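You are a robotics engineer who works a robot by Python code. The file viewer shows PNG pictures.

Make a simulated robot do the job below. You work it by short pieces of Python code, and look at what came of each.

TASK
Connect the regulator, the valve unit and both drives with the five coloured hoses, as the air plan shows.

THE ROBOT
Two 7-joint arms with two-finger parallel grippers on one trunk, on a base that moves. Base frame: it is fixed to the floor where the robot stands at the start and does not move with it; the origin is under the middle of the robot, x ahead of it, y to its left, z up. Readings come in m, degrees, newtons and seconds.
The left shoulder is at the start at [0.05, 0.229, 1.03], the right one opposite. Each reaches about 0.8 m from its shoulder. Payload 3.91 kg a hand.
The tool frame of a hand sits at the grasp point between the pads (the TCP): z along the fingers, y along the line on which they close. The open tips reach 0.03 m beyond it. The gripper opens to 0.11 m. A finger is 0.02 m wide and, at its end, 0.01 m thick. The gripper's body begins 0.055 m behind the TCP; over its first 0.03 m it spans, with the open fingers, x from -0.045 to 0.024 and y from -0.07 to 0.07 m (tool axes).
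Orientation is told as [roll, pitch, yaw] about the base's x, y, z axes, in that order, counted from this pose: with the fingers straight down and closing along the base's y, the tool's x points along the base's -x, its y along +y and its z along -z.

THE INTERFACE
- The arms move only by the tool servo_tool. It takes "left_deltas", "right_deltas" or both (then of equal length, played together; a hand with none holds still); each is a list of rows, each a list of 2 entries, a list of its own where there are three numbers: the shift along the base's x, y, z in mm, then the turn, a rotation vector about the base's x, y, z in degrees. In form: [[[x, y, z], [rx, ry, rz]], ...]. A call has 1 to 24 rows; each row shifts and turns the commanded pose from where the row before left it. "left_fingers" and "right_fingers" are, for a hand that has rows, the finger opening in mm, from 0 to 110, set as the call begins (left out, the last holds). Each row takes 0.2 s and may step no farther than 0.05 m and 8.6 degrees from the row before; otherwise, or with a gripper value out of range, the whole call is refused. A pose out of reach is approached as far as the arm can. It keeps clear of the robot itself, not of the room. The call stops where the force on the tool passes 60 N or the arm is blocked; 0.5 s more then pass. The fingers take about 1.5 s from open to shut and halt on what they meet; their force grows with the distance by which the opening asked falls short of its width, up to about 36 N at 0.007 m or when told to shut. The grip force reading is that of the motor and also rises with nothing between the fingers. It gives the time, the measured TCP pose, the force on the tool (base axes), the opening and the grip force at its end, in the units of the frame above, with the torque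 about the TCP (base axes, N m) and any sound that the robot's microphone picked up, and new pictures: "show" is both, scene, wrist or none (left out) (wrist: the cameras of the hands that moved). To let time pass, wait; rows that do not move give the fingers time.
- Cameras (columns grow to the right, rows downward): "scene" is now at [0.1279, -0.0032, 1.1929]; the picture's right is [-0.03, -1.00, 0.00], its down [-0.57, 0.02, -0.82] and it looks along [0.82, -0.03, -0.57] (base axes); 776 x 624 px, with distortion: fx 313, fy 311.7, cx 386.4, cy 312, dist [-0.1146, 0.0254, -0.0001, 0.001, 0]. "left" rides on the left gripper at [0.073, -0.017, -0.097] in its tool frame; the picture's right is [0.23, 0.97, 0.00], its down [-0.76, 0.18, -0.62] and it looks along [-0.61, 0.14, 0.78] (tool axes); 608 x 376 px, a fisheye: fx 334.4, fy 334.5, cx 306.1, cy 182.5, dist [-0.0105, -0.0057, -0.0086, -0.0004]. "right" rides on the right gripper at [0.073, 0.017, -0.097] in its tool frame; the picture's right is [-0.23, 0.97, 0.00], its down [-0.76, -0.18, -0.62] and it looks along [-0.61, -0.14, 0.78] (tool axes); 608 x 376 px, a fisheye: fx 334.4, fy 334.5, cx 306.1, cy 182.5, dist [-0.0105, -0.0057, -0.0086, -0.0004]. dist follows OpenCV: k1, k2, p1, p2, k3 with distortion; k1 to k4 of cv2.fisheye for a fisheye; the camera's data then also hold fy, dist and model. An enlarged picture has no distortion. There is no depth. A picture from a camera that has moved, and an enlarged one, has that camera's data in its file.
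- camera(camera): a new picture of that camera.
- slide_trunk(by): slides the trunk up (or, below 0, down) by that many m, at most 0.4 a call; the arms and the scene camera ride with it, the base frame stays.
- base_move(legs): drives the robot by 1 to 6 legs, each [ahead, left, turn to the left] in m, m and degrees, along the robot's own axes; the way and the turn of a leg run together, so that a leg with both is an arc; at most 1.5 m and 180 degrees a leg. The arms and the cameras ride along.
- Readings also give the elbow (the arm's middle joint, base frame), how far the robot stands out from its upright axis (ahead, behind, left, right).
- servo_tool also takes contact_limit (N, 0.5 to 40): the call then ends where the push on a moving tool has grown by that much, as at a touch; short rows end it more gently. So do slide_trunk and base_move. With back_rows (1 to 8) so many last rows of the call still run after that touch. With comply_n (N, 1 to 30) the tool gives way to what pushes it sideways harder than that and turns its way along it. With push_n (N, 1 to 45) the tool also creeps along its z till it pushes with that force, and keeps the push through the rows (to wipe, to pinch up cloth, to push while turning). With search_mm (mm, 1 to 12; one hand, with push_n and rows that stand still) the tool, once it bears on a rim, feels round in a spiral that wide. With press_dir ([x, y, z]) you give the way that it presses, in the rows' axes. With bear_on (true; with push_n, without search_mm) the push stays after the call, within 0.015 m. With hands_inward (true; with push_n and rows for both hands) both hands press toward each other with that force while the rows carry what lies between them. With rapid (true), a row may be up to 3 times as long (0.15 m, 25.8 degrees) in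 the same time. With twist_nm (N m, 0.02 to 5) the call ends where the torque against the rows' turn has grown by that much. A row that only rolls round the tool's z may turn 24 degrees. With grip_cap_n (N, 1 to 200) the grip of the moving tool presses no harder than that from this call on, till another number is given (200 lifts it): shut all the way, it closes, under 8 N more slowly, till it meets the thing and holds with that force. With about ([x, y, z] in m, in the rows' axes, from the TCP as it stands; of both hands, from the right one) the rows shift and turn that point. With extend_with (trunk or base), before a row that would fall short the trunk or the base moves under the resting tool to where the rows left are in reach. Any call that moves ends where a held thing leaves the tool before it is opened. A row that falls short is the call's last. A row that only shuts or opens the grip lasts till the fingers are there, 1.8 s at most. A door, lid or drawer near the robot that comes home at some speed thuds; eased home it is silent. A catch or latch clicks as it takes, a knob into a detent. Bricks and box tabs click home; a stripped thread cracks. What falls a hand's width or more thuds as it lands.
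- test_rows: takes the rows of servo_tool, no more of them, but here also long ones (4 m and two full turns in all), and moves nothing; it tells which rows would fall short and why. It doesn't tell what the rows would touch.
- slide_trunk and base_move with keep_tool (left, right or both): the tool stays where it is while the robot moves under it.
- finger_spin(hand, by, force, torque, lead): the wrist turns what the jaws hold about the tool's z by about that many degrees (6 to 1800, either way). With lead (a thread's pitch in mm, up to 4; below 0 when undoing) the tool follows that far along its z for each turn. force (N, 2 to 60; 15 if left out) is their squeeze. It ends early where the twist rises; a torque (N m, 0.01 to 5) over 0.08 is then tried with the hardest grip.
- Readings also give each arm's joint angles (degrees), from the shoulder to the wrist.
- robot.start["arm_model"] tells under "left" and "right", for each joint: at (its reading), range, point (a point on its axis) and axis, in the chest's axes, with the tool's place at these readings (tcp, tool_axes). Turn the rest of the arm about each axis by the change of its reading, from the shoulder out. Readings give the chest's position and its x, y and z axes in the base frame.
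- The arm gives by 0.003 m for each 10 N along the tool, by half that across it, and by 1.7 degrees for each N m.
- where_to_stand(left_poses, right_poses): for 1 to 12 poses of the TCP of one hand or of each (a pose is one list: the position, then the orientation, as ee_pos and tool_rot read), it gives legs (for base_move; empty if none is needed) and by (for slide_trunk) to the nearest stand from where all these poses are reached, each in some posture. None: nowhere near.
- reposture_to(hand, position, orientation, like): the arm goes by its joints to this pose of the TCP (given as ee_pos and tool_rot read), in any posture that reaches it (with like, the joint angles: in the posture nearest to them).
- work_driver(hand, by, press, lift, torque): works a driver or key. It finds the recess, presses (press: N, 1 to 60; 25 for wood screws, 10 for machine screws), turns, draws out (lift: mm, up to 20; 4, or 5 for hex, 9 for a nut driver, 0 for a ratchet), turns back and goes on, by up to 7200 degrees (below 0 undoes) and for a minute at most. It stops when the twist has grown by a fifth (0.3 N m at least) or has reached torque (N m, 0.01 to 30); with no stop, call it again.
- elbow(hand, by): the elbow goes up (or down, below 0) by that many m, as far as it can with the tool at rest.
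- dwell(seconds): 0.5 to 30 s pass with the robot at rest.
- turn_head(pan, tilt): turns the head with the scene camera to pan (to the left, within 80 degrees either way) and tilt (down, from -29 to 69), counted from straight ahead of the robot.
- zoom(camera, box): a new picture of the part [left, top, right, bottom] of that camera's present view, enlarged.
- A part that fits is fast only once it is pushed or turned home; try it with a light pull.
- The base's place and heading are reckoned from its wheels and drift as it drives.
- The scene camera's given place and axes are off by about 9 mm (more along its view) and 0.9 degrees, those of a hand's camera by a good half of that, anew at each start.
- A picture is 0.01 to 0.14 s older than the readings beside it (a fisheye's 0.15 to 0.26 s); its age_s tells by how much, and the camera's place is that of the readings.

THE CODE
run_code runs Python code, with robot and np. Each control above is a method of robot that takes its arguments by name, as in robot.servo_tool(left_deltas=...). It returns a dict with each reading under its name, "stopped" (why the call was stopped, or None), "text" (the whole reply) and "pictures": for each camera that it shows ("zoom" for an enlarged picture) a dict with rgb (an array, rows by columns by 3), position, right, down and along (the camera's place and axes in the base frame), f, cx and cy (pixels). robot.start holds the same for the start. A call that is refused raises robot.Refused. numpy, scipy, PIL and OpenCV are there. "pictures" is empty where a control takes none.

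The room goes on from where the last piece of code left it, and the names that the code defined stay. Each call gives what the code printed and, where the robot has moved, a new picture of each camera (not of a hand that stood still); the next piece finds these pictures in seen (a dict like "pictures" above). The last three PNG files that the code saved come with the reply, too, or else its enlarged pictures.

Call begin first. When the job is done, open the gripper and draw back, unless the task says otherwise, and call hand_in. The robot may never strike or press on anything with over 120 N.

Request:
begin()

```text
The code runs in /workdir/runs/start0.
time_s: 0.0
left_ee_pos: [0.4991, 0.2242, 1.0843]
left_tool_rot: [0.0, 0.0, 0.0]
left_contact_force: [0.7, 0.5, -0.4]
left_ft_torque: [-0.02, -0.02, 0.0]
left_gripper_width: 0.1099
left_grip_force: 0.0
left_joint angles: [114.6, 35.7, -83.4, 74.1, 104.7, -115.2, 42.9]
left_elbow: [0.2866, 0.3936, 1.1427]
right_ee_pos: [0.4701, -0.2919, 1.0039]
right_tool_rot: [0.0, 0.0, 0.0]
right_contact_force: [-0.4, 0.0, -0.5]
right_ft_torque: [0.01, 0.01, 0.0]
right_gripper_width: 0.1097
right_grip_force: 0.0
right_joint angles: [97.5, 51.2, -70.5, 91.3, 95.8, -115.2, 42.2]
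right_elbow: [0.2543, -0.4604, 1.0641]
trunk travel left (down, up): [-0.25, 0.253]
robot x, y, heading: [0.0023, -0.0005, -0.2]
stands out: [0.547, 0.295, 0.459, 0.528]
chest position: [0.0002, -0.0006, 1.0302]
chest axes: [[1.0, 0.0, 0.0], [0.0, 1.0, 0.0], [0.0, 0.0, 1.0]]
head pan, tilt: [-1.8, 35.0]
at 0 s; pictures: scene, right, left
```

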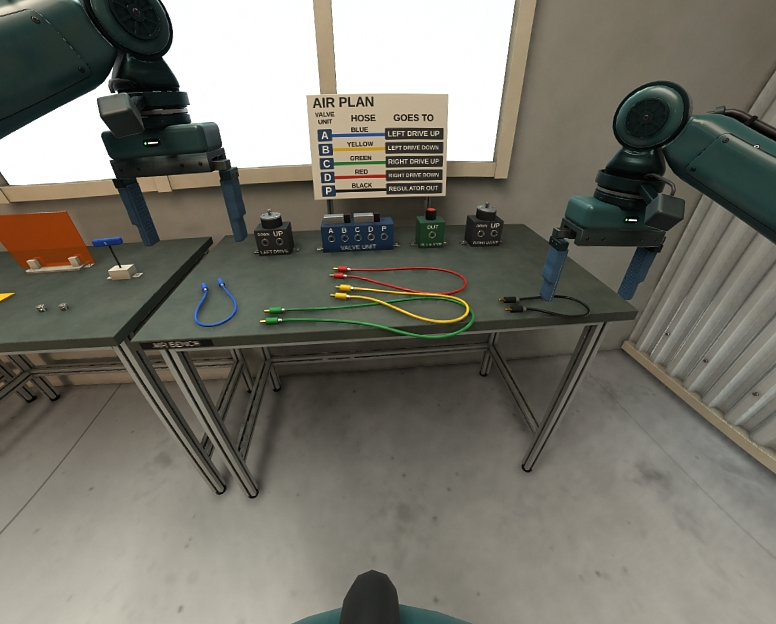

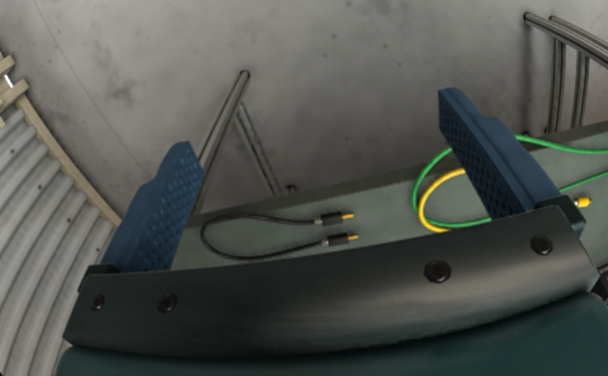

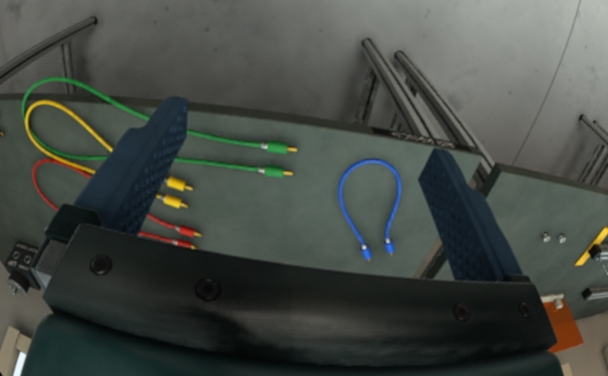

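```python
import PIL.Image as I
r=robot.zoom(camera="scene", box=[290,80,470,210]); I.fromarray(r['pictures']['zoom']['rgb']).save('z1.png')
r=robot.zoom(camera="scene", box=[240,180,520,280]); I.fromarray(r['pictures']['zoom']['rgb']).save('z2.png')
r=robot.zoom(camera="scene", box=[170,240,620,360]); I.fromarray(r['pictures']['zoom']['rgb']).save('z3.png')
print(r['pictures']['zoom'].keys(), r['pictures']['zoom']['rgb'].shape)
print(robot.start.keys())
print(robot.start['arm_model'])
print({k:v for k,v in robot.start['pictures']['scene'].items() if k!='rgb'})
print({k:v for k,v in robot.start['pictures']['left'].items() if k!='rgb'})
```

```text
dict_keys(['position', 'right', 'down', 'along', 'f', 'cx', 'cy', 'age_s', 'rgb']) (628, 776, 3)
dict_keys(['stopped', 'text', 'time_s', 'left_ee_pos', 'left_tool_rot', 'left_contact_force', 'left_ft_torque', 'left_gripper_width', 'left_grip_force', 'left_joint angles', 'left_elbow', 'right_ee_pos', 'right_tool_rot', 'right_contact_force', 'right_ft_torque', 'right_gripper_width', 'right_grip_force', 'right_joint angles', 'right_elbow', 'trunk travel left (down, up)', 'robot x, y, heading', 'stands out', 'chest position', 'chest axes', 'head pan, tilt', 'pictures', 'arm_model'])
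{'left': {'at': [114.56, 35.71, -83.37, 74.12, 104.73, -115.17, 42.91], 'range': [[-66.0, 170.0], [-23.0, 147.0], [-147.0, 147.0], [2.0, 144.0], [-164.0, 164.0], [-115.0, 115.0], [-172.0, 172.0]], 'point': [[0.05, 0.1646, 0.0], [0.05, 0.229, 0.0], [0.1187, 0.2833, 0.0314], [0.2885, 0.3938, 0.1116], [0.3637, 0.3503, 0.157], [0.499, 0.2246, 0.2437], [0.499, 0.2246, 0.1887]], 'axis': [[0.0, -1.0, 0.0], [-0.4157, 0.0, 0.9095], [-0.7385, -0.5837, -0.3375], [0.4742, -0.0938, -0.8754], [-0.6631, 0.6161, -0.4252], [-0.6807, -0.7325, 0.0002], [0.0002, 0.0001, 1.0]], 'slides': [False, False, False, False, False, False, False], 'tcp': [0.499, 0.2246, 0.0537], 'tool_axes': [[-1.0, -0.0001, 0.0002], [-0.0001, 1.0, -0.0001], [-0.0002, -0.0001, -1.0]]}, 'right': {'at': [97.52, 51.23, -70.5, 91.28, 95.82, -115.17, 42.21], 'range': [[-66.0, 170.0], [-23.0, 147.0], [-147.0, 147.0], [2.0, 144.0], [-164.0, 164.0], [-115.0, 115.0], [-172.0, 172.0]], 'point': [[0.05, -0.1646, 0.0], [0.05, -0.229, 0.0], [0.1077, -0.3015, 0.0076], [0.2561, -0.4589, 0.0339], [0.3333, -0.4159, 0.0766], [0.4701, -0.292, 0.1633], [0.4701, -0.292, 0.1083]], 'axis': [[0.0, -1.0, 0.0], [0.1308, 0.0, -0.9914], [0.6208, -0.7797, 0.0819], [-0.3813, -0.209, 0.9005], [0.6709, 0.6075, 0.4251], [0.6713, -0.7412, -0.0003], [-0.0003, 0.0001, -1.0]], 'slides': [False, False, False, False, False, False, False], 'tcp': [0.4701, -0.2919, -0.0267], 'tool_axes': [[-1.0, 0.0007, 0.0003], [0.0007, 1.0, 0.0001], [-0.0003, 0.0001, -1.0]]}}
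{'position': array([ 0.1279, -0.0032,  1.1929]), 'right': array([-0.0322, -0.9995,  0.    ]), 'down': array([-0.5727,  0.0184, -0.8196]), 'along': array([ 0.8192, -0.0264, -0.5729]), 'f': 313.0, 'cx': 386.4, 'cy': 312.0, 'fy': 311.7, 'dist': array([-1.146e-01,  2.540e-02, -1.000e-04,  1.000e-03,  0.000e+00]), 'model': 'radial', 'age_s': 0.02}
{'position': array([0.4269, 0.2072, 1.1812]), 'right': array([-2.274e-01,  9.738e-01,  3.000e-04]), 'down': array([0.7622, 0.1777, 0.6225]), 'along': array([ 0.6061,  0.1417, -0.7827]), 'f': 334.4, 'cx': 306.1, 'cy': 182.5, 'fy': 334.5, 'dist': array([-0.0105, -0.0057, -0.0086, -0.0004]), 'model': 'fisheye', 'age_s': 0.172}
at 0 s; pictures: z1.png, z2.png, z3.png
```

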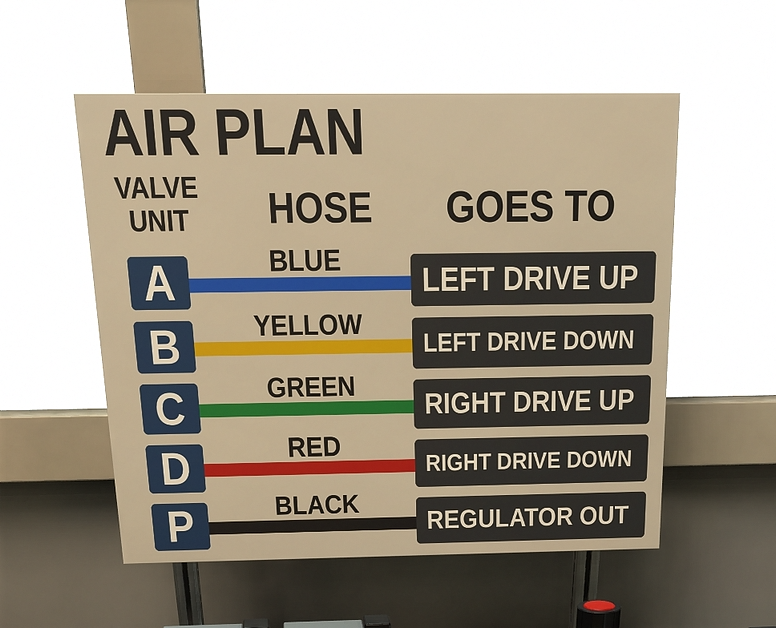

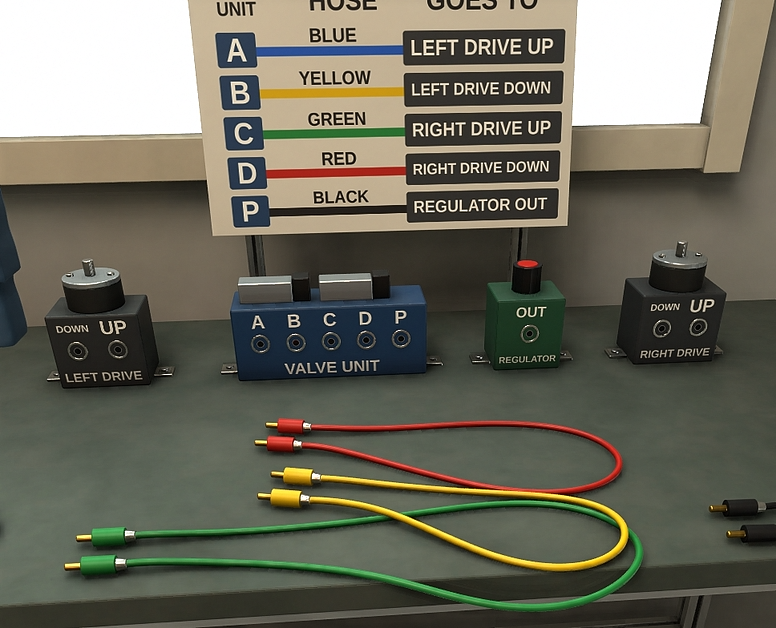

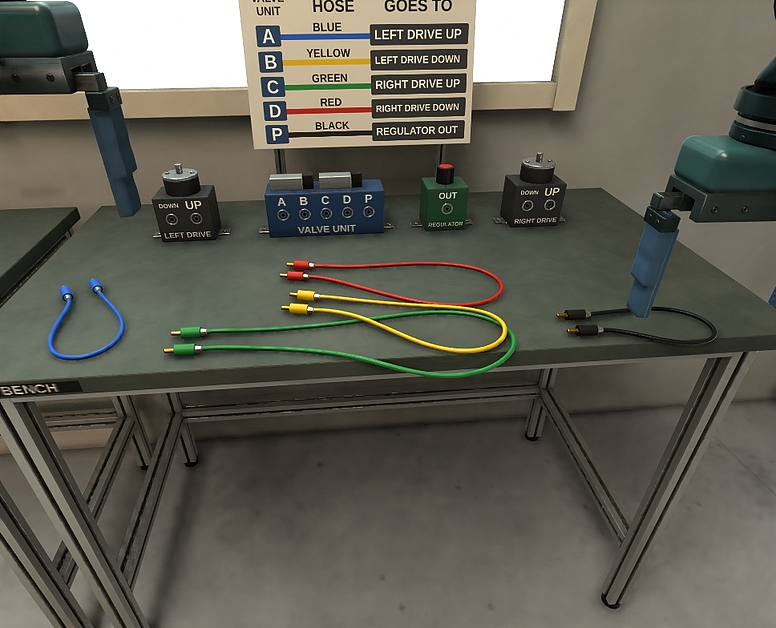

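```python
import cv2, PIL.Image as I, PIL.ImageDraw as D
from scipy.spatial.transform import Rotation as Rot
np.set_printoptions(precision=4, suppress=True, linewidth=150)
def ray(p,u,v):
    K=np.array([[p['f'],0,p['cx']],[0,p.get('fy',p['f']),p['cy']],[0,0,1.]])
    pt=np.array([[[u,v]]],float)
    m=p.get('model')
    if m=='fisheye': x,y=cv2.fisheye.undistortPoints(pt,K,np.array(p['dist'],float))[0,0]
    elif m=='radial': x,y=cv2.undistortPointsIter(pt,K,np.array(p['dist'],float),None,None,(3,100,1e-9))[0,0]
    else: x,y=(u-p['cx'])/p['f'],(v-p['cy'])/p.get('fy',p['f'])
    d=np.array(p['along'])+x*np.array(p['right'])+y*np.array(p['down'])
    return np.array(p['position'],float), d/np.linalg.norm(d)
def proj(p,X):
    X=np.array(X,float)-p['position']
    c=np.array([X@p['right'],X@p['down'],X@p['along']])
    K=np.array([[p['f'],0,p['cx']],[0,p.get('fy',p['f']),p['cy']],[0,0,1.]])
    m=p.get('model')
    if m=='fisheye': return cv2.fisheye.projectPoints(c.reshape(1,1,3),np.zeros(3),np.zeros(3),K,np.array(p['dist'],float))[0].ravel()
    if m=='radial': return cv2.projectPoints(c.reshape(1,1,3),np.zeros(3),np.zeros(3),K,np.array(p['dist'],float))[0].ravel()
    return np.array([p['cx']+p['f']*c[0]/c[2],p['cy']+p.get('fy',p['f'])*c[1]/c[2]])
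def tri(rays):
    A=np.zeros((3,3));b=np.zeros(3)
    for o,d in rays:
        M=np.eye(3)-np.outer(d,d);A+=M;b+=M@o
    X=np.linalg.solve(A,b)
    return X,[float(np.linalg.norm(np.cross(X-o,d))) for o,d in rays]
def onz(p,u,v,z):
    o,d=ray(p,u,v);return o+d*(z-o[2])/d[2]
S=robot.start['pictures']
for nm,a,b in [('green near',(272,321),(274,148)),('green far',(276,310),(274,173)),('yellow near',(342,296),(177,185)),('blueL',(205,287),(390,249)),('blueR',(221,283),(367,254))]:
    print(nm,tri([ray(S['scene'],*a),ray(S['left'],*b)]))
for nm,a,b in [('black near',(517,309),(333,219)),('black far',(510,300),(338,239))]:
    print(nm,tri([ray(S['scene'],*a),ray(S['right'],*b)]))
r=robot.zoom(camera="scene", box=[240,195,350,265]); I.fromarray(r['pictures']['zoom']['rgb']).save('z1.png')
r=robot.zoom(camera="scene", box=[400,190,510,260]); I.fromarray(r['pictures']['zoom']['rgb']).save('z2.png')
r=robot.zoom(camera="scene", box=[250,250,370,340]); I.fromarray(r['pictures']['zoom']['rgb']).save('z3.png')
```

```text
green near (array([0.6723, 0.2236, 0.7971]), [0.004314238189227361, 0.004314238189227406])
green far (array([0.7196, 0.2297, 0.7922]), [0.0022991001914172836, 0.0022991001914173317])
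yellow near (array([0.7771, 0.0824, 0.7916]), [0.0026461247183409927, 0.00264612471834107])
blueL (array([0.8666, 0.4768, 0.7726]), [1.0605573764246912e-05, 1.0605573764238914e-05])
blueR (array([0.8888, 0.438 , 0.7722]), [0.0013027666670639465, 0.0013027666670642067])
black near (array([ 0.6797, -0.309 ,  0.8104]), [0.0017262556557924578, 0.0017262556557922453])
black far (array([ 0.7215, -0.3092,  0.8069]), [0.001338361287309058, 0.0013383612873091567])
at 0 s; pictures: z1.png, z2.png, z3.png
```

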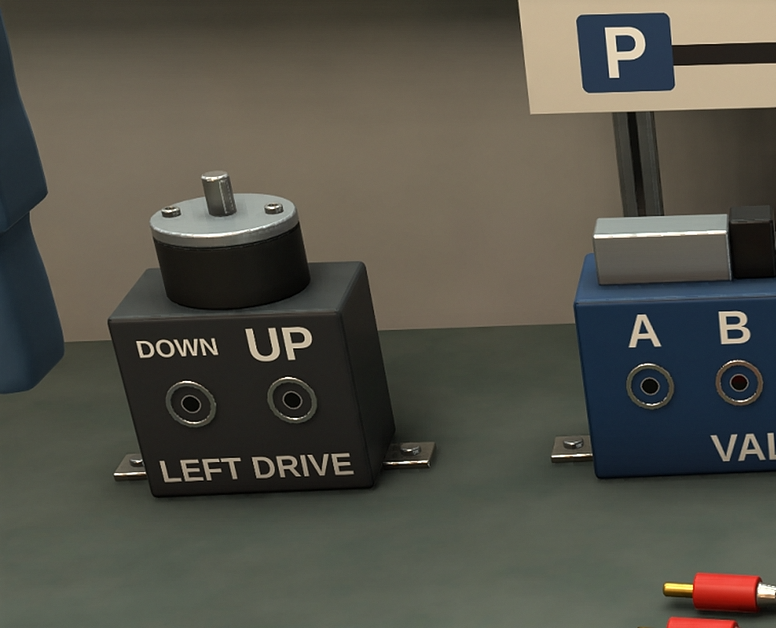

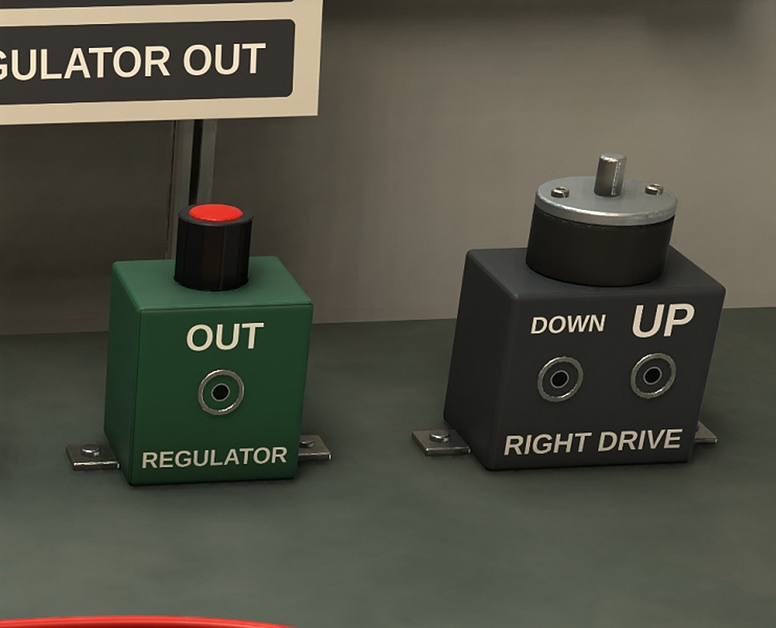

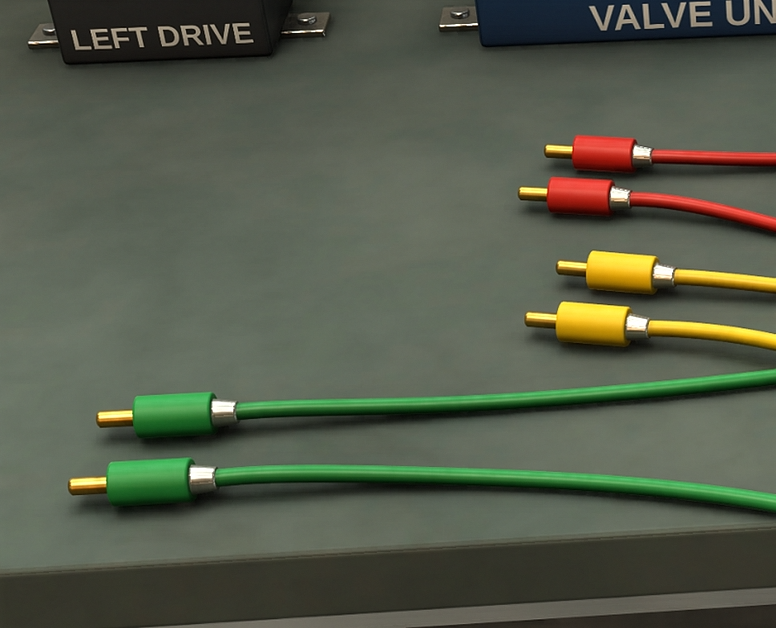

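```python
sc=S['scene']
for z in (0.78,0.79,0.80):
  print('z',z)
  for nm,a in [('table FL',(135,341)),('table FR',(636,310)),('table BL',(222,236)),('table BR',(522,224)),('Ldrive bl',(258,255)),('Ldrive br',(289,254)),('valve bl',(324,252)),('valve br',(393,250)),('reg bl',(417,247)),('reg br',(443,246)),('Rd bl',(470,245)),('Rd br',(499,244))]:
    print(' ',nm,onz(sc,*a,z))
```

```text
z 0.78
  table FL [0.6253 0.5284 0.78  ]
  table FR [ 0.7069 -0.6447  0.78  ]
  table BL [1.2392 0.5804 0.78  ]
  table BR [ 1.327  -0.5928  0.78  ]
  Ldrive bl [1.0534 0.3812 0.78  ]
  Ldrive br [1.0542 0.2796 0.78  ]
  valve bl [1.0631 0.1677 0.78  ]
  valve br [ 1.0694 -0.0549  0.78  ]
  reg bl [ 1.0919 -0.1355  0.78  ]
  reg br [ 1.0988 -0.2238  0.78  ]
  Rd bl [ 1.1069 -0.318   0.78  ]
  Rd br [ 1.1162 -0.4229  0.78  ]
z 0.79
  table FL [0.6133 0.5155 0.79  ]
  table FR [ 0.6929 -0.6292  0.79  ]
  table BL [1.2123 0.5663 0.79  ]
  table BR [ 1.298  -0.5785  0.79  ]
  Ldrive bl [1.031  0.3719 0.79  ]
  Ldrive br [1.0317 0.2727 0.79  ]
  valve bl [1.0404 0.1636 0.79  ]
  valve br [ 1.0466 -0.0536  0.79  ]
  reg bl [ 1.0685 -0.1323  0.79  ]
  reg br [ 1.0753 -0.2184  0.79  ]
  Rd bl [ 1.0831 -0.3104  0.79  ]
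  Rd br [ 1.0922 -0.4127  0.79  ]
z 0.8
  table FL [0.6012 0.5026 0.8   ]
  table FR [ 0.6789 -0.6136  0.8   ]
  table BL [1.1854 0.5522 0.8   ]
  table BR [ 1.2689 -0.5642  0.8   ]
  Ldrive bl [1.0086 0.3626 0.8   ]
  Ldrive br [1.0093 0.2659 0.8   ]
  valve bl [1.0178 0.1594 0.8   ]
  valve br [ 1.0238 -0.0524  0.8   ]
  reg bl [ 1.0452 -0.1291  0.8   ]
  reg br [ 1.0518 -0.2131  0.8   ]
  Rd bl [ 1.0594 -0.3027  0.8   ]
  Rd br [ 1.0683 -0.4026  0.8   ]
at 0 s; pictures: none, as the robot has not moved
```

```python
def show(r,keys=None):
    for k,v in r.items():
        if k in('text','pictures','arm_model'): continue
        if keys and not any(s in k for s in keys): continue
        print(k,':',v)
r=robot.slide_trunk(by=0.08)
r=robot.base_move(legs=[[0,0,4.2],[0.33,-0.05,0]])
show(r)
r=robot.turn_head(pan=0,tilt=42)
```

```text
stopped : None
time_s : 4.3
left_ee_pos : [0.8077, 0.2349, 1.1638]
left_tool_rot : [-0.1, 0.0, 3.9]
left_contact_force : [-0.4, -0.3, 0.6]
left_ft_torque : [-0.02, -0.04, 0.0]
left_gripper_width : 0.1099
left_grip_force : 0.1
left_joint angles : [114.3, 35.8, -83.1, 74.3, 104.6, -115.2, 43.0]
left_elbow : [0.587, 0.391, 1.2221]
right_ee_pos : [0.8152, -0.2817, 1.083]
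right_tool_rot : [0.0, -0.1, 3.9]
right_contact_force : [0.1, -0.2, 0.2]
right_ft_torque : [-0.05, -0.01, -0.02]
right_gripper_width : 0.1097
right_grip_force : 0.1
right_joint angles : [97.1, 51.2, -70.1, 91.3, 95.6, -115.3, 42.2]
right_elbow : [0.6152, -0.4628, 1.1454]
trunk travel left (down, up) : [-0.331, 0.172]
robot x, y, heading : [0.3283, -0.0229, 3.9]
stands out : [0.547, 0.295, 0.46, 0.528]
chest position : [0.3256, -0.0239, 1.1121]
chest axes : [[0.9975, 0.0704, 0.0005], [-0.0704, 0.9975, 0.0], [-0.0005, 0.0, 1.0]]
head pan, tilt : [-1.8, 34.9]
at 5 s; pictures: scene, right, left
```

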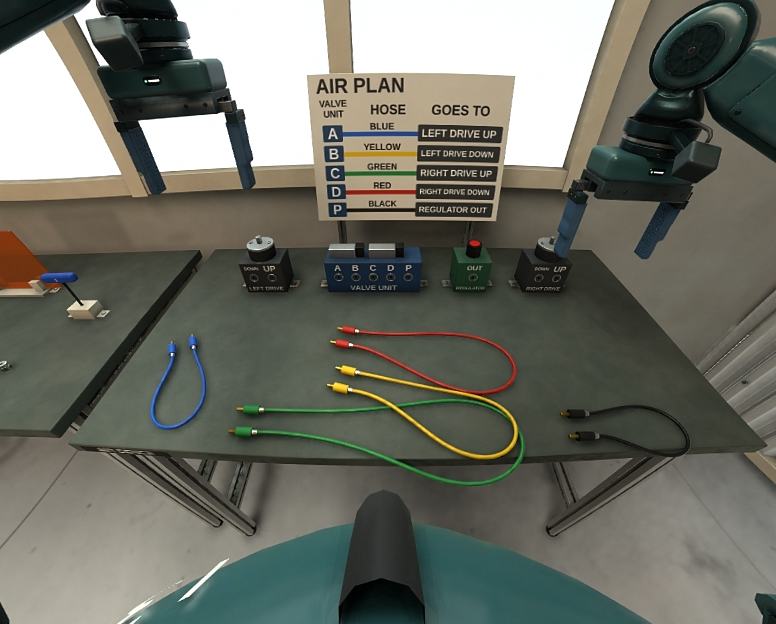

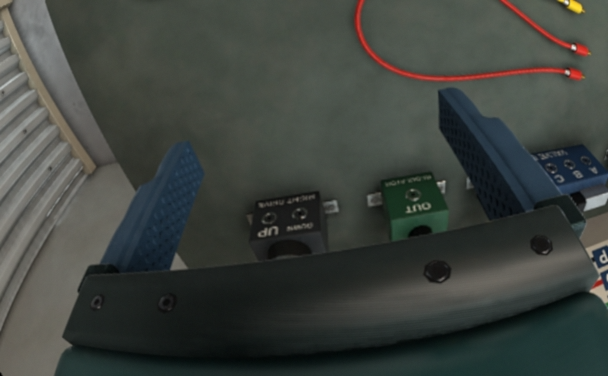

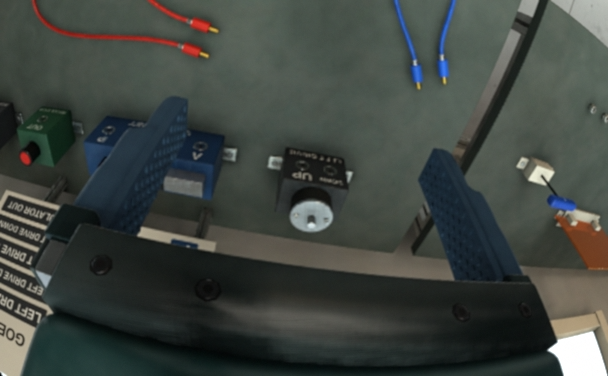

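```python
def Z(cam,box,fn=None):
    p=robot.zoom(camera=cam,box=[float(b) for b in box])['pictures']['zoom']
    if fn: I.fromarray(p['rgb']).save(fn)
    return p
S1=dict(seen)
zA=Z('scene',[370,320,560,490],'z1.png')
zB=Z('scene',[225,215,435,315],'z2.png')
zC=Z('left',[170,100,380,250],'z3.png')
```

```text
at 5 s; pictures: z1.png, z2.png, z3.png
```

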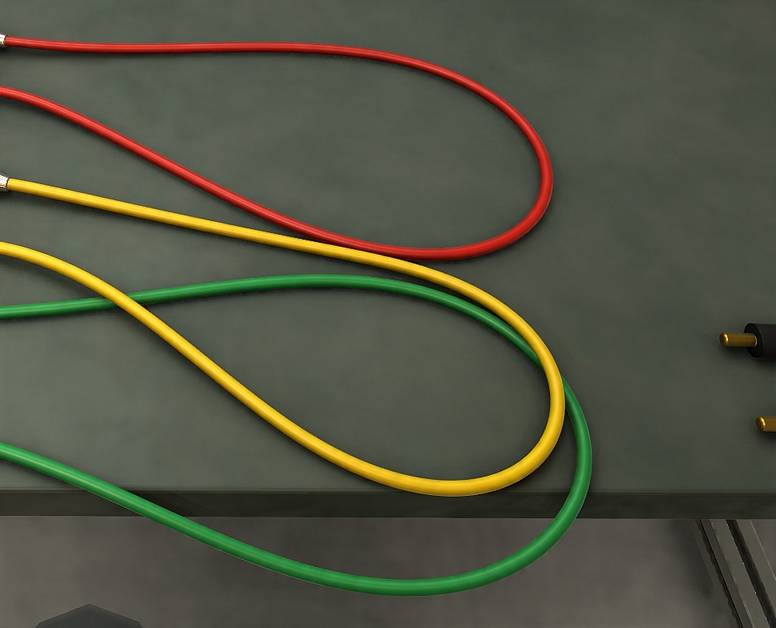

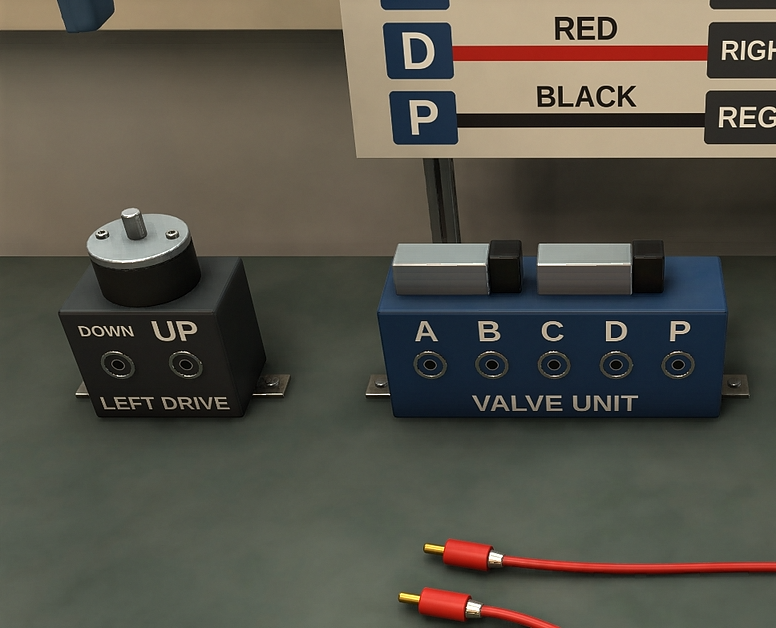

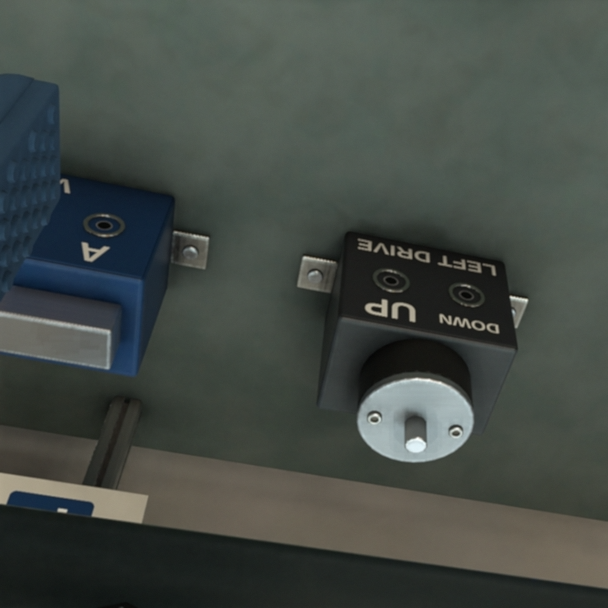

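```python
for nm,a,b in [('A',(430,365),(104,226)),('Lup',(186,364),(390,281)),('Ldown',(118,364),(466,295)),('rod',(132,213),(415,444)),('Lbr',(246,417),(347,232)),('Ltr',(236,310),(338,316)),('Vbl',(393,416),(175,196)),('Vtl',(378,310),(143,280))]:
    print(nm,tri([ray(zB,*a),ray(zC,*b)]))
R0=np.diag([-1.,1,-1])
def RT(rpy): return Rot.from_euler('xyz',rpy,degrees=True).as_matrix()@R0
def toRPY(R): return Rot.from_matrix(R@R0.T).as_euler('xyz',degrees=True)
ST={}
def upd(r):
    for k,v in r.items():
        if k not in('pictures',): ST[k]=v
    return r
def pose(h): return np.array(ST[h+'_ee_pos'],float), RT(ST[h+'_tool_rot'])
def rows_to(p0,Ra,p1,Rb,step=0.03,astep=6.0,nmin=1):
    dp=np.array(p1)-p0; rv=Rot.from_matrix(Rb@Ra.T).as_rotvec(degrees=True)
    n=max(nmin,int(np.ceil(np.linalg.norm(dp)/step)),int(np.ceil(np.linalg.norm(rv)/astep)))
    return [[list(map(float,dp*1000/n)),list(map(float,rv/n))] for _ in range(n)]
def brief(h,r=None):
    print(h,'pos',ST[h+'_ee_pos'],'rot',ST[h+'_tool_rot'],'F',ST[h+'_contact_force'],'w',ST[h+'_gripper_width'],'g',ST[h+'_grip_force'],'stop',ST['stopped'])
def servo(h,rows,fingers=None,**kw):
    r=None
    for i in range(0,len(rows),24):
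        a={h+'_deltas':rows[i:i+24]}
        if fingers is not None: a[h+'_fingers']=float(fingers)
        r=upd(robot.servo_tool(**a,**kw))
        if r['stopped']: print('STOPPED',r['stopped']); break
    return r
def goto(h,p,rpy=None,fingers=None,step=0.03,astep=6.0,quiet=False,**kw):
    p0,Ra=pose(h)
    Rb=Ra if rpy is None else (RT(rpy) if np.ndim(rpy)==1 else rpy)
    r=servo(h,rows_to(p0,Ra,p,Rb,step,astep),fingers,**kw)
    p2,R2=pose(h)
    e=np.linalg.norm(p2-p); ea=np.degrees(Rot.from_matrix(R2@Rb.T).magnitude())
    if not quiet or e>0.003 or ea>1.5: brief(h); print('   err mm %.1f deg %.1f'%(e*1000,ea),'q',ST[h+'_joint angles'],'elbow',ST[h+'_elbow'])
    return r
def test(h,poses):
    p0,Ra=pose(h); rows=[]
    for p,rpy in poses:
        Rb=RT(rpy); rows+=rows_to(p0,Ra,p,Rb,step=0.1,astep=20); p0,Ra=np.array(p),Rb
    r=robot.test_rows(**{h+'_deltas':rows}); print(len(rows),r['text'])
upd(robot.dwell(seconds=0.5))
print(ST['text'])
test('left',[([0.93,0.15,0.98],[0,-25,4]),([0.98,0.1,0.86],[0,-25,4])])
test('right',[([0.93,-0.15,0.98],[0,-25,4]),([1.0,0.0,0.86],[0,-25,4])])
```

```text
A (array([1.0422, 0.137 , 0.8316]), [0.002179221019645667, 0.0021792210196457094])
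Lup (array([1.0343, 0.2998, 0.8289]), [0.0012954279044931694, 0.0012954279044930911])
Ldown (array([1.0319, 0.3458, 0.8279]), [0.0007913041881079948, 0.000791304188107963])
rod (array([1.0727, 0.3261, 0.9177]), [0.0011892280543696627, 0.001189228054369369])
Lbr (array([1.0401, 0.2723, 0.7806]), [0.0004703349926625851, 0.0004703349926625852])
Ltr (array([1.0499, 0.269 , 0.8588]), [0.00416609431042902, 0.004166094310429189])
Vbl (array([1.0401, 0.1671, 0.7882]), [0.001509859167215742, 0.0015098591672157654])
Vtl (array([1.0415, 0.1666, 0.8726]), [0.0012968400776763717, 0.0012968400776766417])
time_s: 5.9
left_ee_pos: [0.8092, 0.2353, 1.1634]
left_tool_rot: [-0.1, 0.0, 3.9]
left_contact_force: [0.1, -0.7, 0.3]
left_mean force: [0.06, 0.01, -0.16]
left_ft_torque: [-0.01, -0.01, 0.01]
left_gripper_width: 0.1099
left_grip_force: 0.1
left_joint angles: [114.3, 35.8, -83.1, 74.4, 104.5, -115.2, 43.0]
left_elbow: [0.587, 0.391, 1.2221]
right_ee_pos: [0.8166, -0.283, 1.0842]
right_tool_rot: [0.0, -0.1, 3.9]
right_contact_force: [0.6, 0.1, 0.3]
right_mean force: [-0.45, 0.21, -0.03]
right_ft_torque: [-0.01, -0.01, 0.02]
right_gripper_width: 0.1097
right_grip_force: 0.0
right_joint angles: [97.1, 51.2, -70.1, 91.4, 95.5, -115.2, 42.2]
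right_elbow: [0.6152, -0.4628, 1.1454]
trunk travel left (down, up): [-0.331, 0.172]
robot x, y, heading: [0.3299, -0.0221, 4.2]
stands out: [0.547, 0.295, 0.46, 0.528]
chest position: [0.3271, -0.0246, 1.1116]
chest axes: [[0.9975, 0.0704, 0.0], [-0.0704, 0.9975, 0.0], [0.0, 0.0, 1.0]]
head pan, tilt: [0.0, 42.1]
5 every row is in reach
6 every row is in reach
at 6 s; pictures: scene
```

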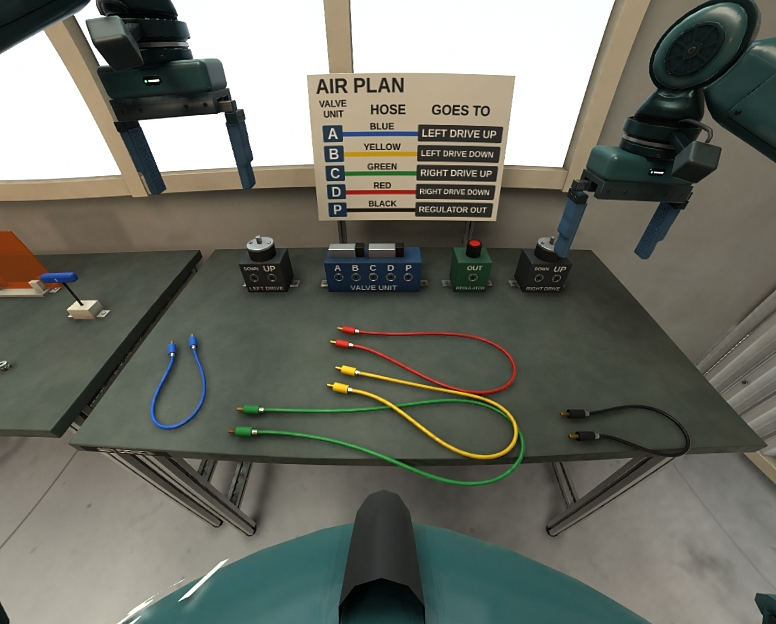

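```python
r=upd(robot.base_move(legs=[[0.06,0,0]])); print(r['stopped'],r['robot x, y, heading'])
r=upd(robot.slide_trunk(by=-0.03)); 
upd(robot.dwell(seconds=1))
goto('left',[0.93,0.10,0.93],[0,-25,4])
```

```text
None [0.3864, -0.0189, 3.7]
left pos [0.9293, 0.102, 0.9297] rot [0.0, -25.0, 4.2] F [-0.4, 0.1, -0.6] w 0.1099 g 0.1 stop None
   err mm 2.1 deg 0.2 q [99.7, 26.6, -99.4, 94.1, 74.7, -75.2, 70.9] elbow [0.6941, 0.352, 1.1292]
at 11 s; pictures: scene, right, left
```

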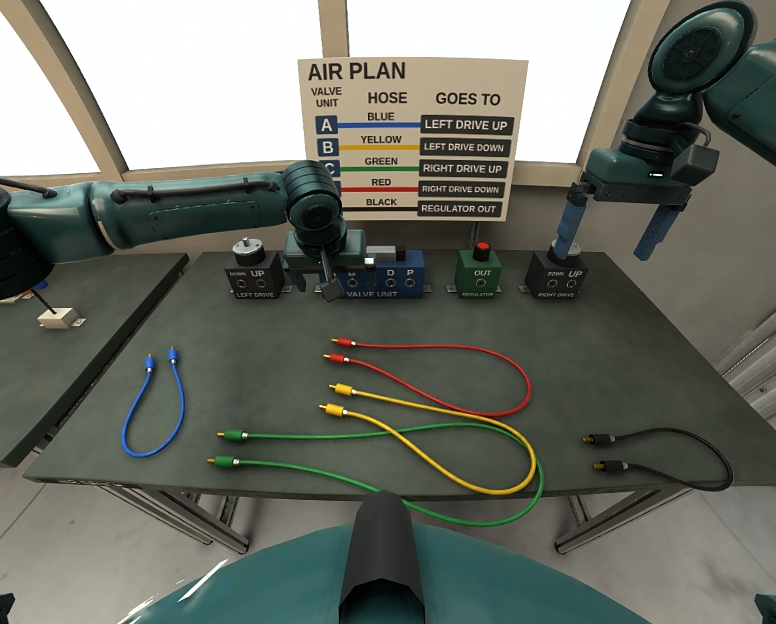

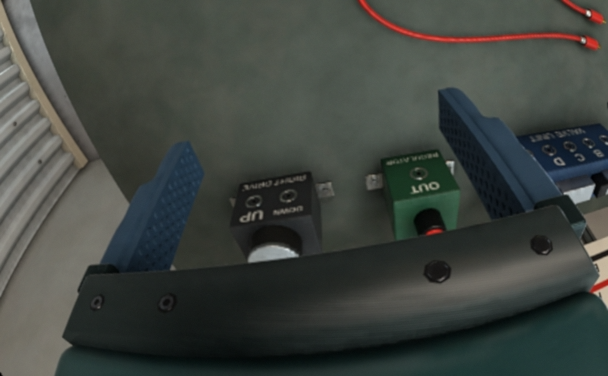

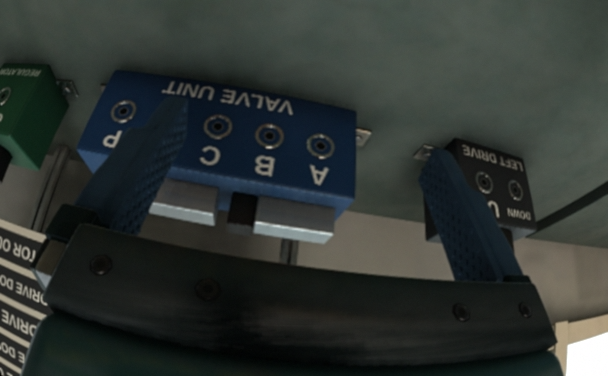

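```python
z=Z('left',[238,105,298,165],'z1.png')
print({k:v for k,v in z.items() if k!='rgb'})
print({k:v for k,v in seen['left'].items() if k!='rgb'})
z2=Z('left',[190,70,350,230],'z2.png')
print({k:v for k,v in z2.items() if k!='rgb'})
upd(robot.dwell(seconds=0.5)); brief('left')
```

```text
{'position': array([0.8249, 0.0771, 0.9878]), 'right': array([-0.2758,  0.9563, -0.0975]), 'down': array([0.4125, 0.2093, 0.8866]), 'along': array([ 0.8683,  0.2042, -0.4522]), 'f': 2268.1, 'cx': 569.8, 'cy': 634.7, 'age_s': 0.2}
{'position': array([0.8249, 0.0771, 0.9878]), 'right': array([-0.2758,  0.9563, -0.0975]), 'down': array([0.4125, 0.2093, 0.8866]), 'along': array([ 0.8683,  0.2042, -0.4522]), 'f': 334.4, 'cx': 306.1, 'cy': 182.5, 'fy': 334.5, 'dist': array([-0.0105, -0.0057, -0.0086, -0.0004]), 'model': 'fisheye', 'age_s': 0.2}
{'position': array([0.8249, 0.0771, 0.9878]), 'right': array([-0.2758,  0.9563, -0.0975]), 'down': array([0.4125, 0.2093, 0.8866]), 'along': array([ 0.8683,  0.2042, -0.4522]), 'f': 1178.3, 'cx': 445.7, 'cy': 431.8, 'age_s': 0.2}
left pos [0.9293, 0.1022, 0.9293] rot [-0.1, -25.0, 4.2] F [-1.0, 0.3, -0.5] w 0.1099 g 0.1 stop None
at 12 s; pictures: scene, z1.png, z2.png
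```

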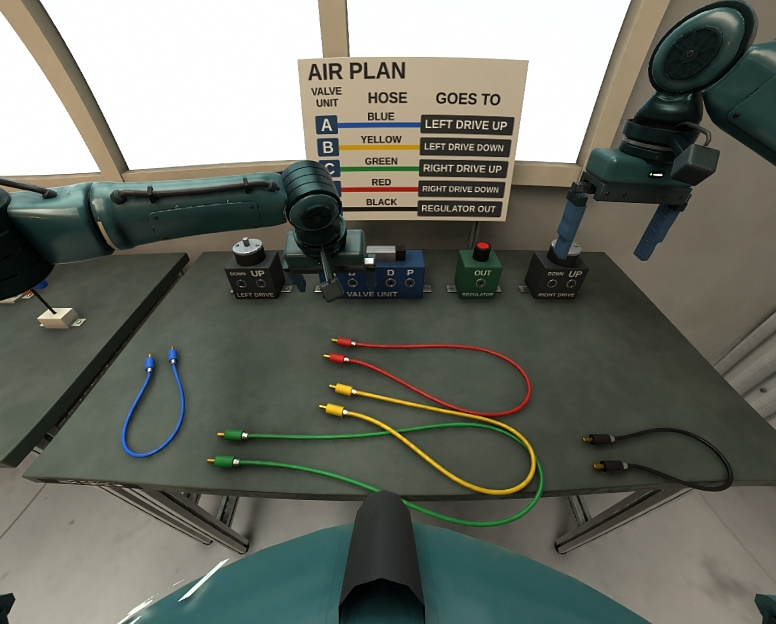

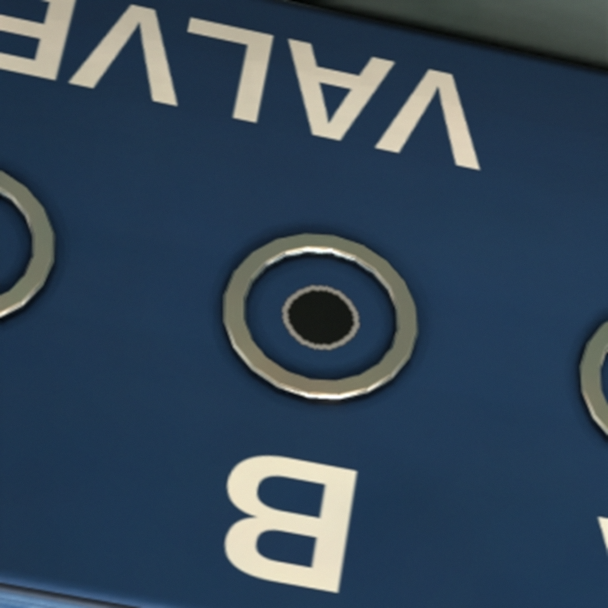

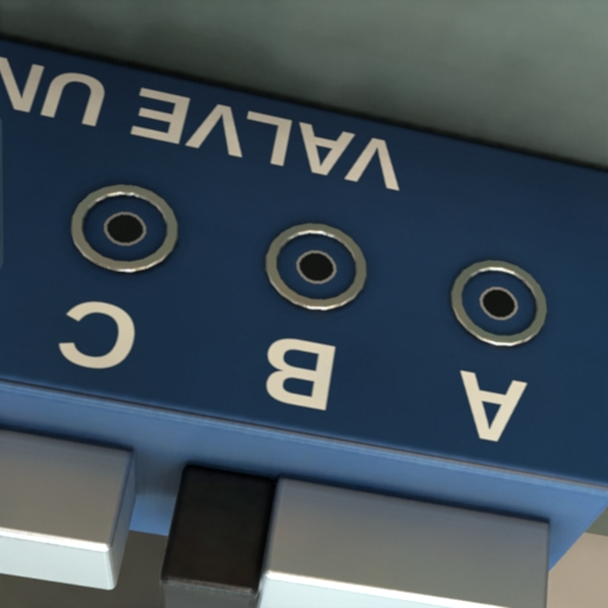

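```python
YAW=4.2
U=np.array([np.cos(np.radians(YAW)),np.sin(np.radians(YAW)),0]); V=np.array([-U[1],U[0],0]); W=np.array([0,0,1.])
def projN(p,X):
    X=np.asarray(X,float).reshape(-1,3)-p['position']
    c=np.stack([X@p['right'],X@p['down'],X@p['along']],1)
    x,y=c[:,0]/c[:,2],c[:,1]/c[:,2]; m=p.get('model')
    if m=='fisheye':
        r=np.hypot(x,y)+1e-12; t=np.arctan(r); k=p['dist']; s=t*(1+k[0]*t**2+k[1]*t**4+k[2]*t**6+k[3]*t**8)/r; x,y=x*s,y*s
    elif m=='radial':
        k=p['dist']; r2=x*x+y*y; s=1+k[0]*r2+k[1]*r2**2+k[4]*r2**3
        x,y=x*s+2*k[2]*x*y+k[3]*(r2+2*x*x), y*s+k[2]*(r2+2*y*y)+2*k[3]*x*y
    return np.stack([p['cx']+p['f']*x,p['cy']+p.get('fy',p['f'])*y],1)
def rect(p,C,e1,e2,h1,h2,res):
    a=np.arange(-h1,h1+res/2,res); b=np.arange(-h2,h2+res/2,res)
    A,B=np.meshgrid(a,b); X=C+A[...,None]*e1+B[...,None]*e2
    uv=projN(p,X).reshape(A.shape+(2,)).astype(np.float32)
    return cv2.remap(np.ascontiguousarray(p['rgb']),uv[...,0],uv[...,1],cv2.INTER_LINEAR),X
CAL={'left':np.zeros(6),'right':np.zeros(6),'scene':np.zeros(6)}
def cor(p,cam,c=None):
    c=CAL[cam] if c is None else c
    M=np.stack([p['right'],p['down'],p['along']],1); u_,s_,vt=np.linalg.svd(M); M=u_@vt
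    q=dict(p); q['position']=np.array(p['position'])+M@c[:3]
    M2=M@Rot.from_rotvec(c[3:]).as_matrix(); q['right'],q['down'],q['along']=M2.T
    return q
def findport(p,C,half=0.03,res=0.0002):
    im,X=rect(p,C,-V,-W,half,half,res)
    g=im[...,0].astype(np.float32)*0.5+im[...,1]*0.5
    n=int(0.0125/res); a=np.arange(-n,n+1)*res; rr=np.hypot(*np.meshgrid(a,a))
    T=np.full(rr.shape,0.3,np.float32); T[rr<0.0036]=0.0; T[(rr>=0.0036)&(rr<0.0044)]=0.8; T[(rr>0.0086)&(rr<0.011)]=1
    m=cv2.matchTemplate(g.astype(np.float32),T,cv2.TM_CCOEFF_NORMED); _,sc,_,loc=cv2.minMaxLoc(m)
    cx,cy=loc[0]+n,loc[1]+n
    # refine on the thin bright lip round the hole
    from scipy.ndimage import map_coordinates as mc
    c=np.array([cx,cy],float); rad=0
    for it in range(3):
        th=np.linspace(0,2*np.pi,72,endpoint=False); rs=np.arange(0.0025,0.0058,0.00004)/res
        pr=mc(g,[c[1]+np.outer(np.sin(th),rs),c[0]+np.outer(np.cos(th),rs)],order=1)
        w=np.clip(pr-(pr.max(1,keepdims=True)*0.6+pr.min(1,keepdims=True)*0.4),0,None)+1e-9
        rk=(w*rs).sum(1)/w.sum(1)
        A=np.stack([np.ones_like(th),np.cos(th),np.sin(th),np.cos(2*th),np.sin(2*th)],1); s=np.linalg.lstsq(A,rk,rcond=None)[0]
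        c+=s[1:3]; rad=s[0]*res; rms=np.std(rk-A@s)*res
    P=C+(c[0]*res-half)*(-V)+(c[1]*res-half)*(-W)
    return P,sc,rad,rms,im
def zoomat(cam,X,size,full=None):
    f=full if full is not None else robot.camera(camera=cam)['pictures'][cam]
    uv=projN(cor(f,cam),X)[0]; H,Wd=f['rgb'].shape[:2]
    if not(10<uv[0]<Wd-10 and 10<uv[1]<H-10): return None
    x0=np.clip(uv[0]-size/2,0,Wd-size); y0=np.clip(uv[1]-size/2,0,H-size)
    return Z(cam,[x0,y0,x0+size,y0+size])
A0=np.array([1.0422,0.137,0.8316])
PORT={n:A0-V*0.042*i for i,n in enumerate('ABCDP')}
PORT['LU']=np.array([1.0343,0.2998,0.8289]); PORT['LD']=np.array([1.0319,0.3458,0.8279])
for n in 'ABC':
    print(n,findport(z2,PORT[n])[:4])
OBS=[]
def observe(cam,names,size=70,half=0.026):
    upd(robot.dwell(seconds=0.6))
    f=robot.camera(camera=cam)['pictures'][cam]; out=[]
    for n in names:
        z=zoomat(cam,PORT[n],size,f)
        if z is None: continue
        zc=cor(z,cam)
        try: P,sc,rad,rms,im=findport(zc,PORT[n],half)
        except Exception as e: continue
        ok=sc>0.5 and rms<0.00015
        out.append('%s %.2f %.2f %s'%(n,sc,rms*1000,'ok' if ok else '--'))
        if ok: OBS.append(dict(cam=cam,n=n,p={k:v for k,v in z.items() if k!='rgb'},uv=projN(zc,P)[0],rad=rad,t=ST['time_s']))
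    print(out)
observe('left',['A','B','C','D','P','LU','LD'])
```

```text
A (array([1.0422, 0.1372, 0.8395]), 0.8237879276275635, np.float64(0.004040321686284564), np.float64(4.5638001173109684e-05))
B (array([1.0453, 0.0954, 0.8395]), 0.8357186913490295, np.float64(0.004046529189139875), np.float64(4.6327021834420345e-05))
C (array([1.0483, 0.0534, 0.8395]), 0.8480133414268494, np.float64(0.004055192777091172), np.float64(4.594631383796416e-05))
['A 0.81 0.05 ok', 'B 0.82 0.05 ok', 'C 0.82 0.05 ok', 'D 0.19 0.63 --', 'P 0.77 0.05 ok', 'LU 0.73 0.05 ok', 'LD 0.70 0.05 ok']
at 12 s; pictures: scene, 034_zoom.png, 035_zoom.png, 036_zoom.png
```

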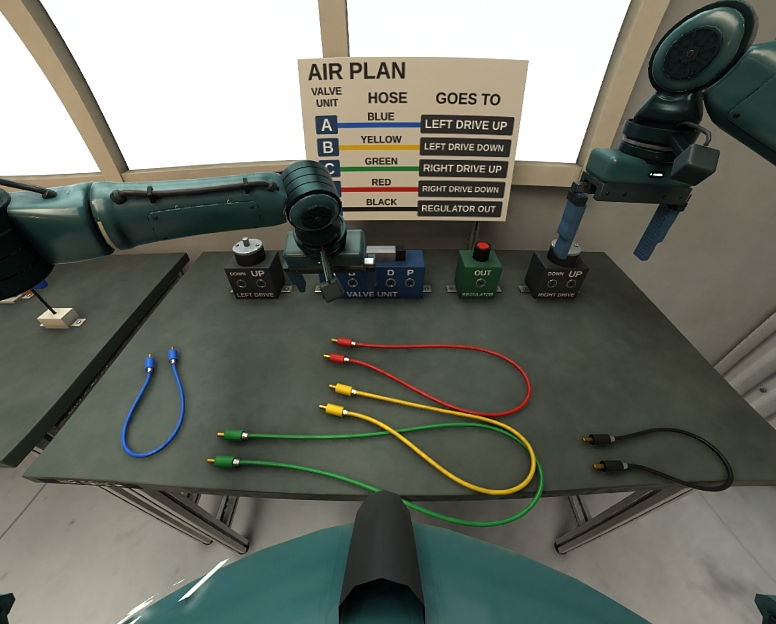

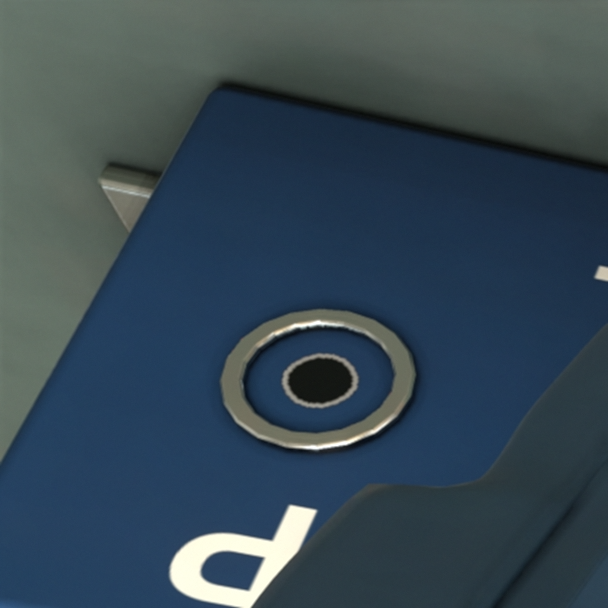

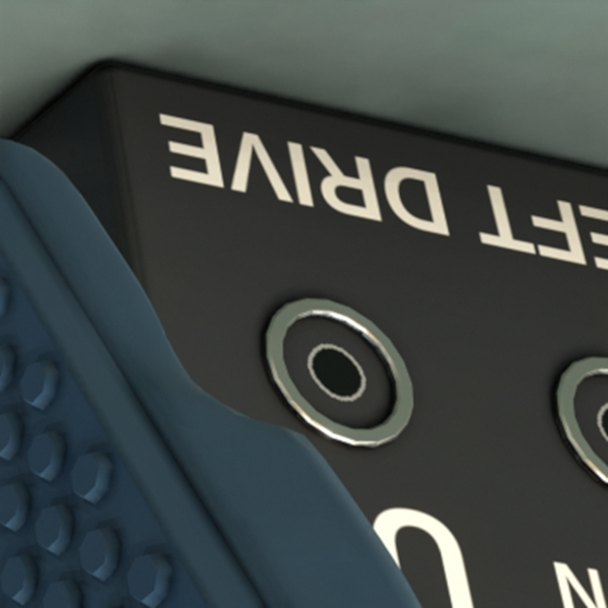

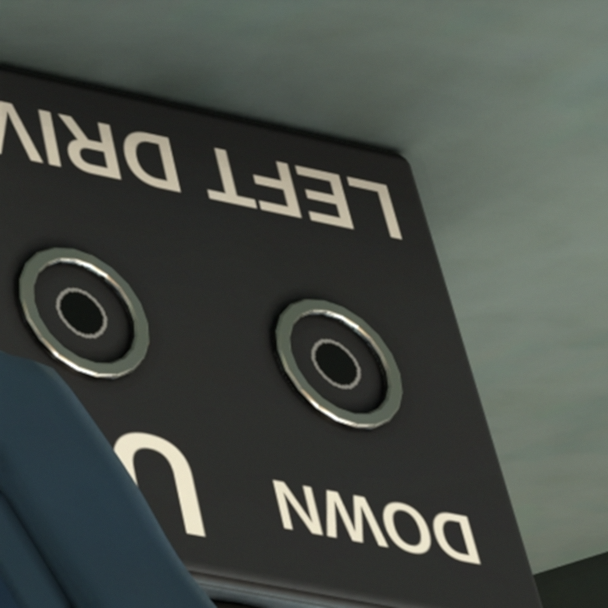

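```python
def blank(): I.fromarray(np.zeros((8,8,3),np.uint8)).save('b.png')
for n in PORT: PORT[n][2]=0.836
LP=[([0.96,0.14,0.88],[0,-20,4]),([0.94,0.20,0.90],[0,-20,-25]),([0.94,0.05,0.90],[0,-20,35]),([0.96,0.12,0.96],[0,0,4]),([0.93,0.12,0.91],[20,-25,4]),([0.93,0.12,0.91],[-20,-25,4]),([0.96,0.32,0.88],[0,-20,4]),([0.90,0.28,0.93],[0,-35,15]),([0.96,0.34,0.93],[0,-8,-15])]
for p,o in LP:
    goto('left',p,o,quiet=True)
    observe('left',['A','B','C','D','P','LU','LD'],half=0.024)
blank()
```

```text
['A 0.78 0.05 ok', 'B 0.77 0.05 ok', 'C 0.17 0.62 --', 'D 0.73 0.05 ok', 'P 0.72 0.05 ok', 'LU 0.12 0.72 --', 'LD 0.63 0.05 ok']
['A 0.84 0.05 ok', 'B 0.80 0.05 ok', 'C 0.79 0.05 ok', 'D 0.21 0.39 --', 'P 0.10 0.53 --', 'LU 0.76 0.05 ok', 'LD 0.73 0.05 ok']
left pos [0.9411, 0.0469, 0.8986] rot [0.1, -19.8, 35.3] F [-0.9, 1.0, -0.9] w 0.1099 g 0.1 stop None
   err mm 3.6 deg 0.4 q [96.1, 8.6, -100.5, 74.3, 78.7, -85.1, 98.2] elbow [0.7258, 0.2607, 1.1137]
['A 0.38 0.05 --', 'B 0.65 0.05 ok', 'C 0.66 0.05 ok', 'D 0.14 0.66 --', 'P 0.65 0.05 ok', 'LU 0.15 0.46 --', 'LD 0.19 0.52 --']
['A 0.71 0.05 ok', 'B 0.71 0.05 ok', 'C 0.70 0.05 ok', 'D 0.17 0.67 --', 'P 0.68 0.05 ok', 'LU 0.17 0.66 --', 'LD 0.15 0.54 --']
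['A 0.81 0.05 ok', 'B 0.80 0.05 ok', 'C 0.18 0.37 --', 'D 0.82 0.05 ok', 'P 0.80 0.05 ok', 'LU 0.75 0.05 ok', 'LD 0.33 0.34 --']
['A 0.80 0.05 ok', 'B 0.79 0.05 ok', 'C 0.77 0.05 ok', 'D 0.75 0.05 ok', 'P 0.47 0.58 --', 'LU 0.67 0.05 ok', 'LD 0.69 0.05 ok']
['A 0.75 0.05 ok', 'LU 0.72 0.05 ok', 'LD 0.69 0.05 ok']
['A 0.81 0.05 ok', 'B 0.79 0.05 ok', 'C 0.78 0.05 ok', 'LU 0.78 0.05 ok', 'LD 0.76 0.05 ok']
['A 0.71 0.05 ok', 'B 0.70 0.04 ok', 'C 0.68 0.05 ok', 'D 0.59 0.05 ok', 'LU 0.72 0.05 ok', 'LD 0.69 0.05 ok']
at 34 s; pictures: scene, left, b.png
```

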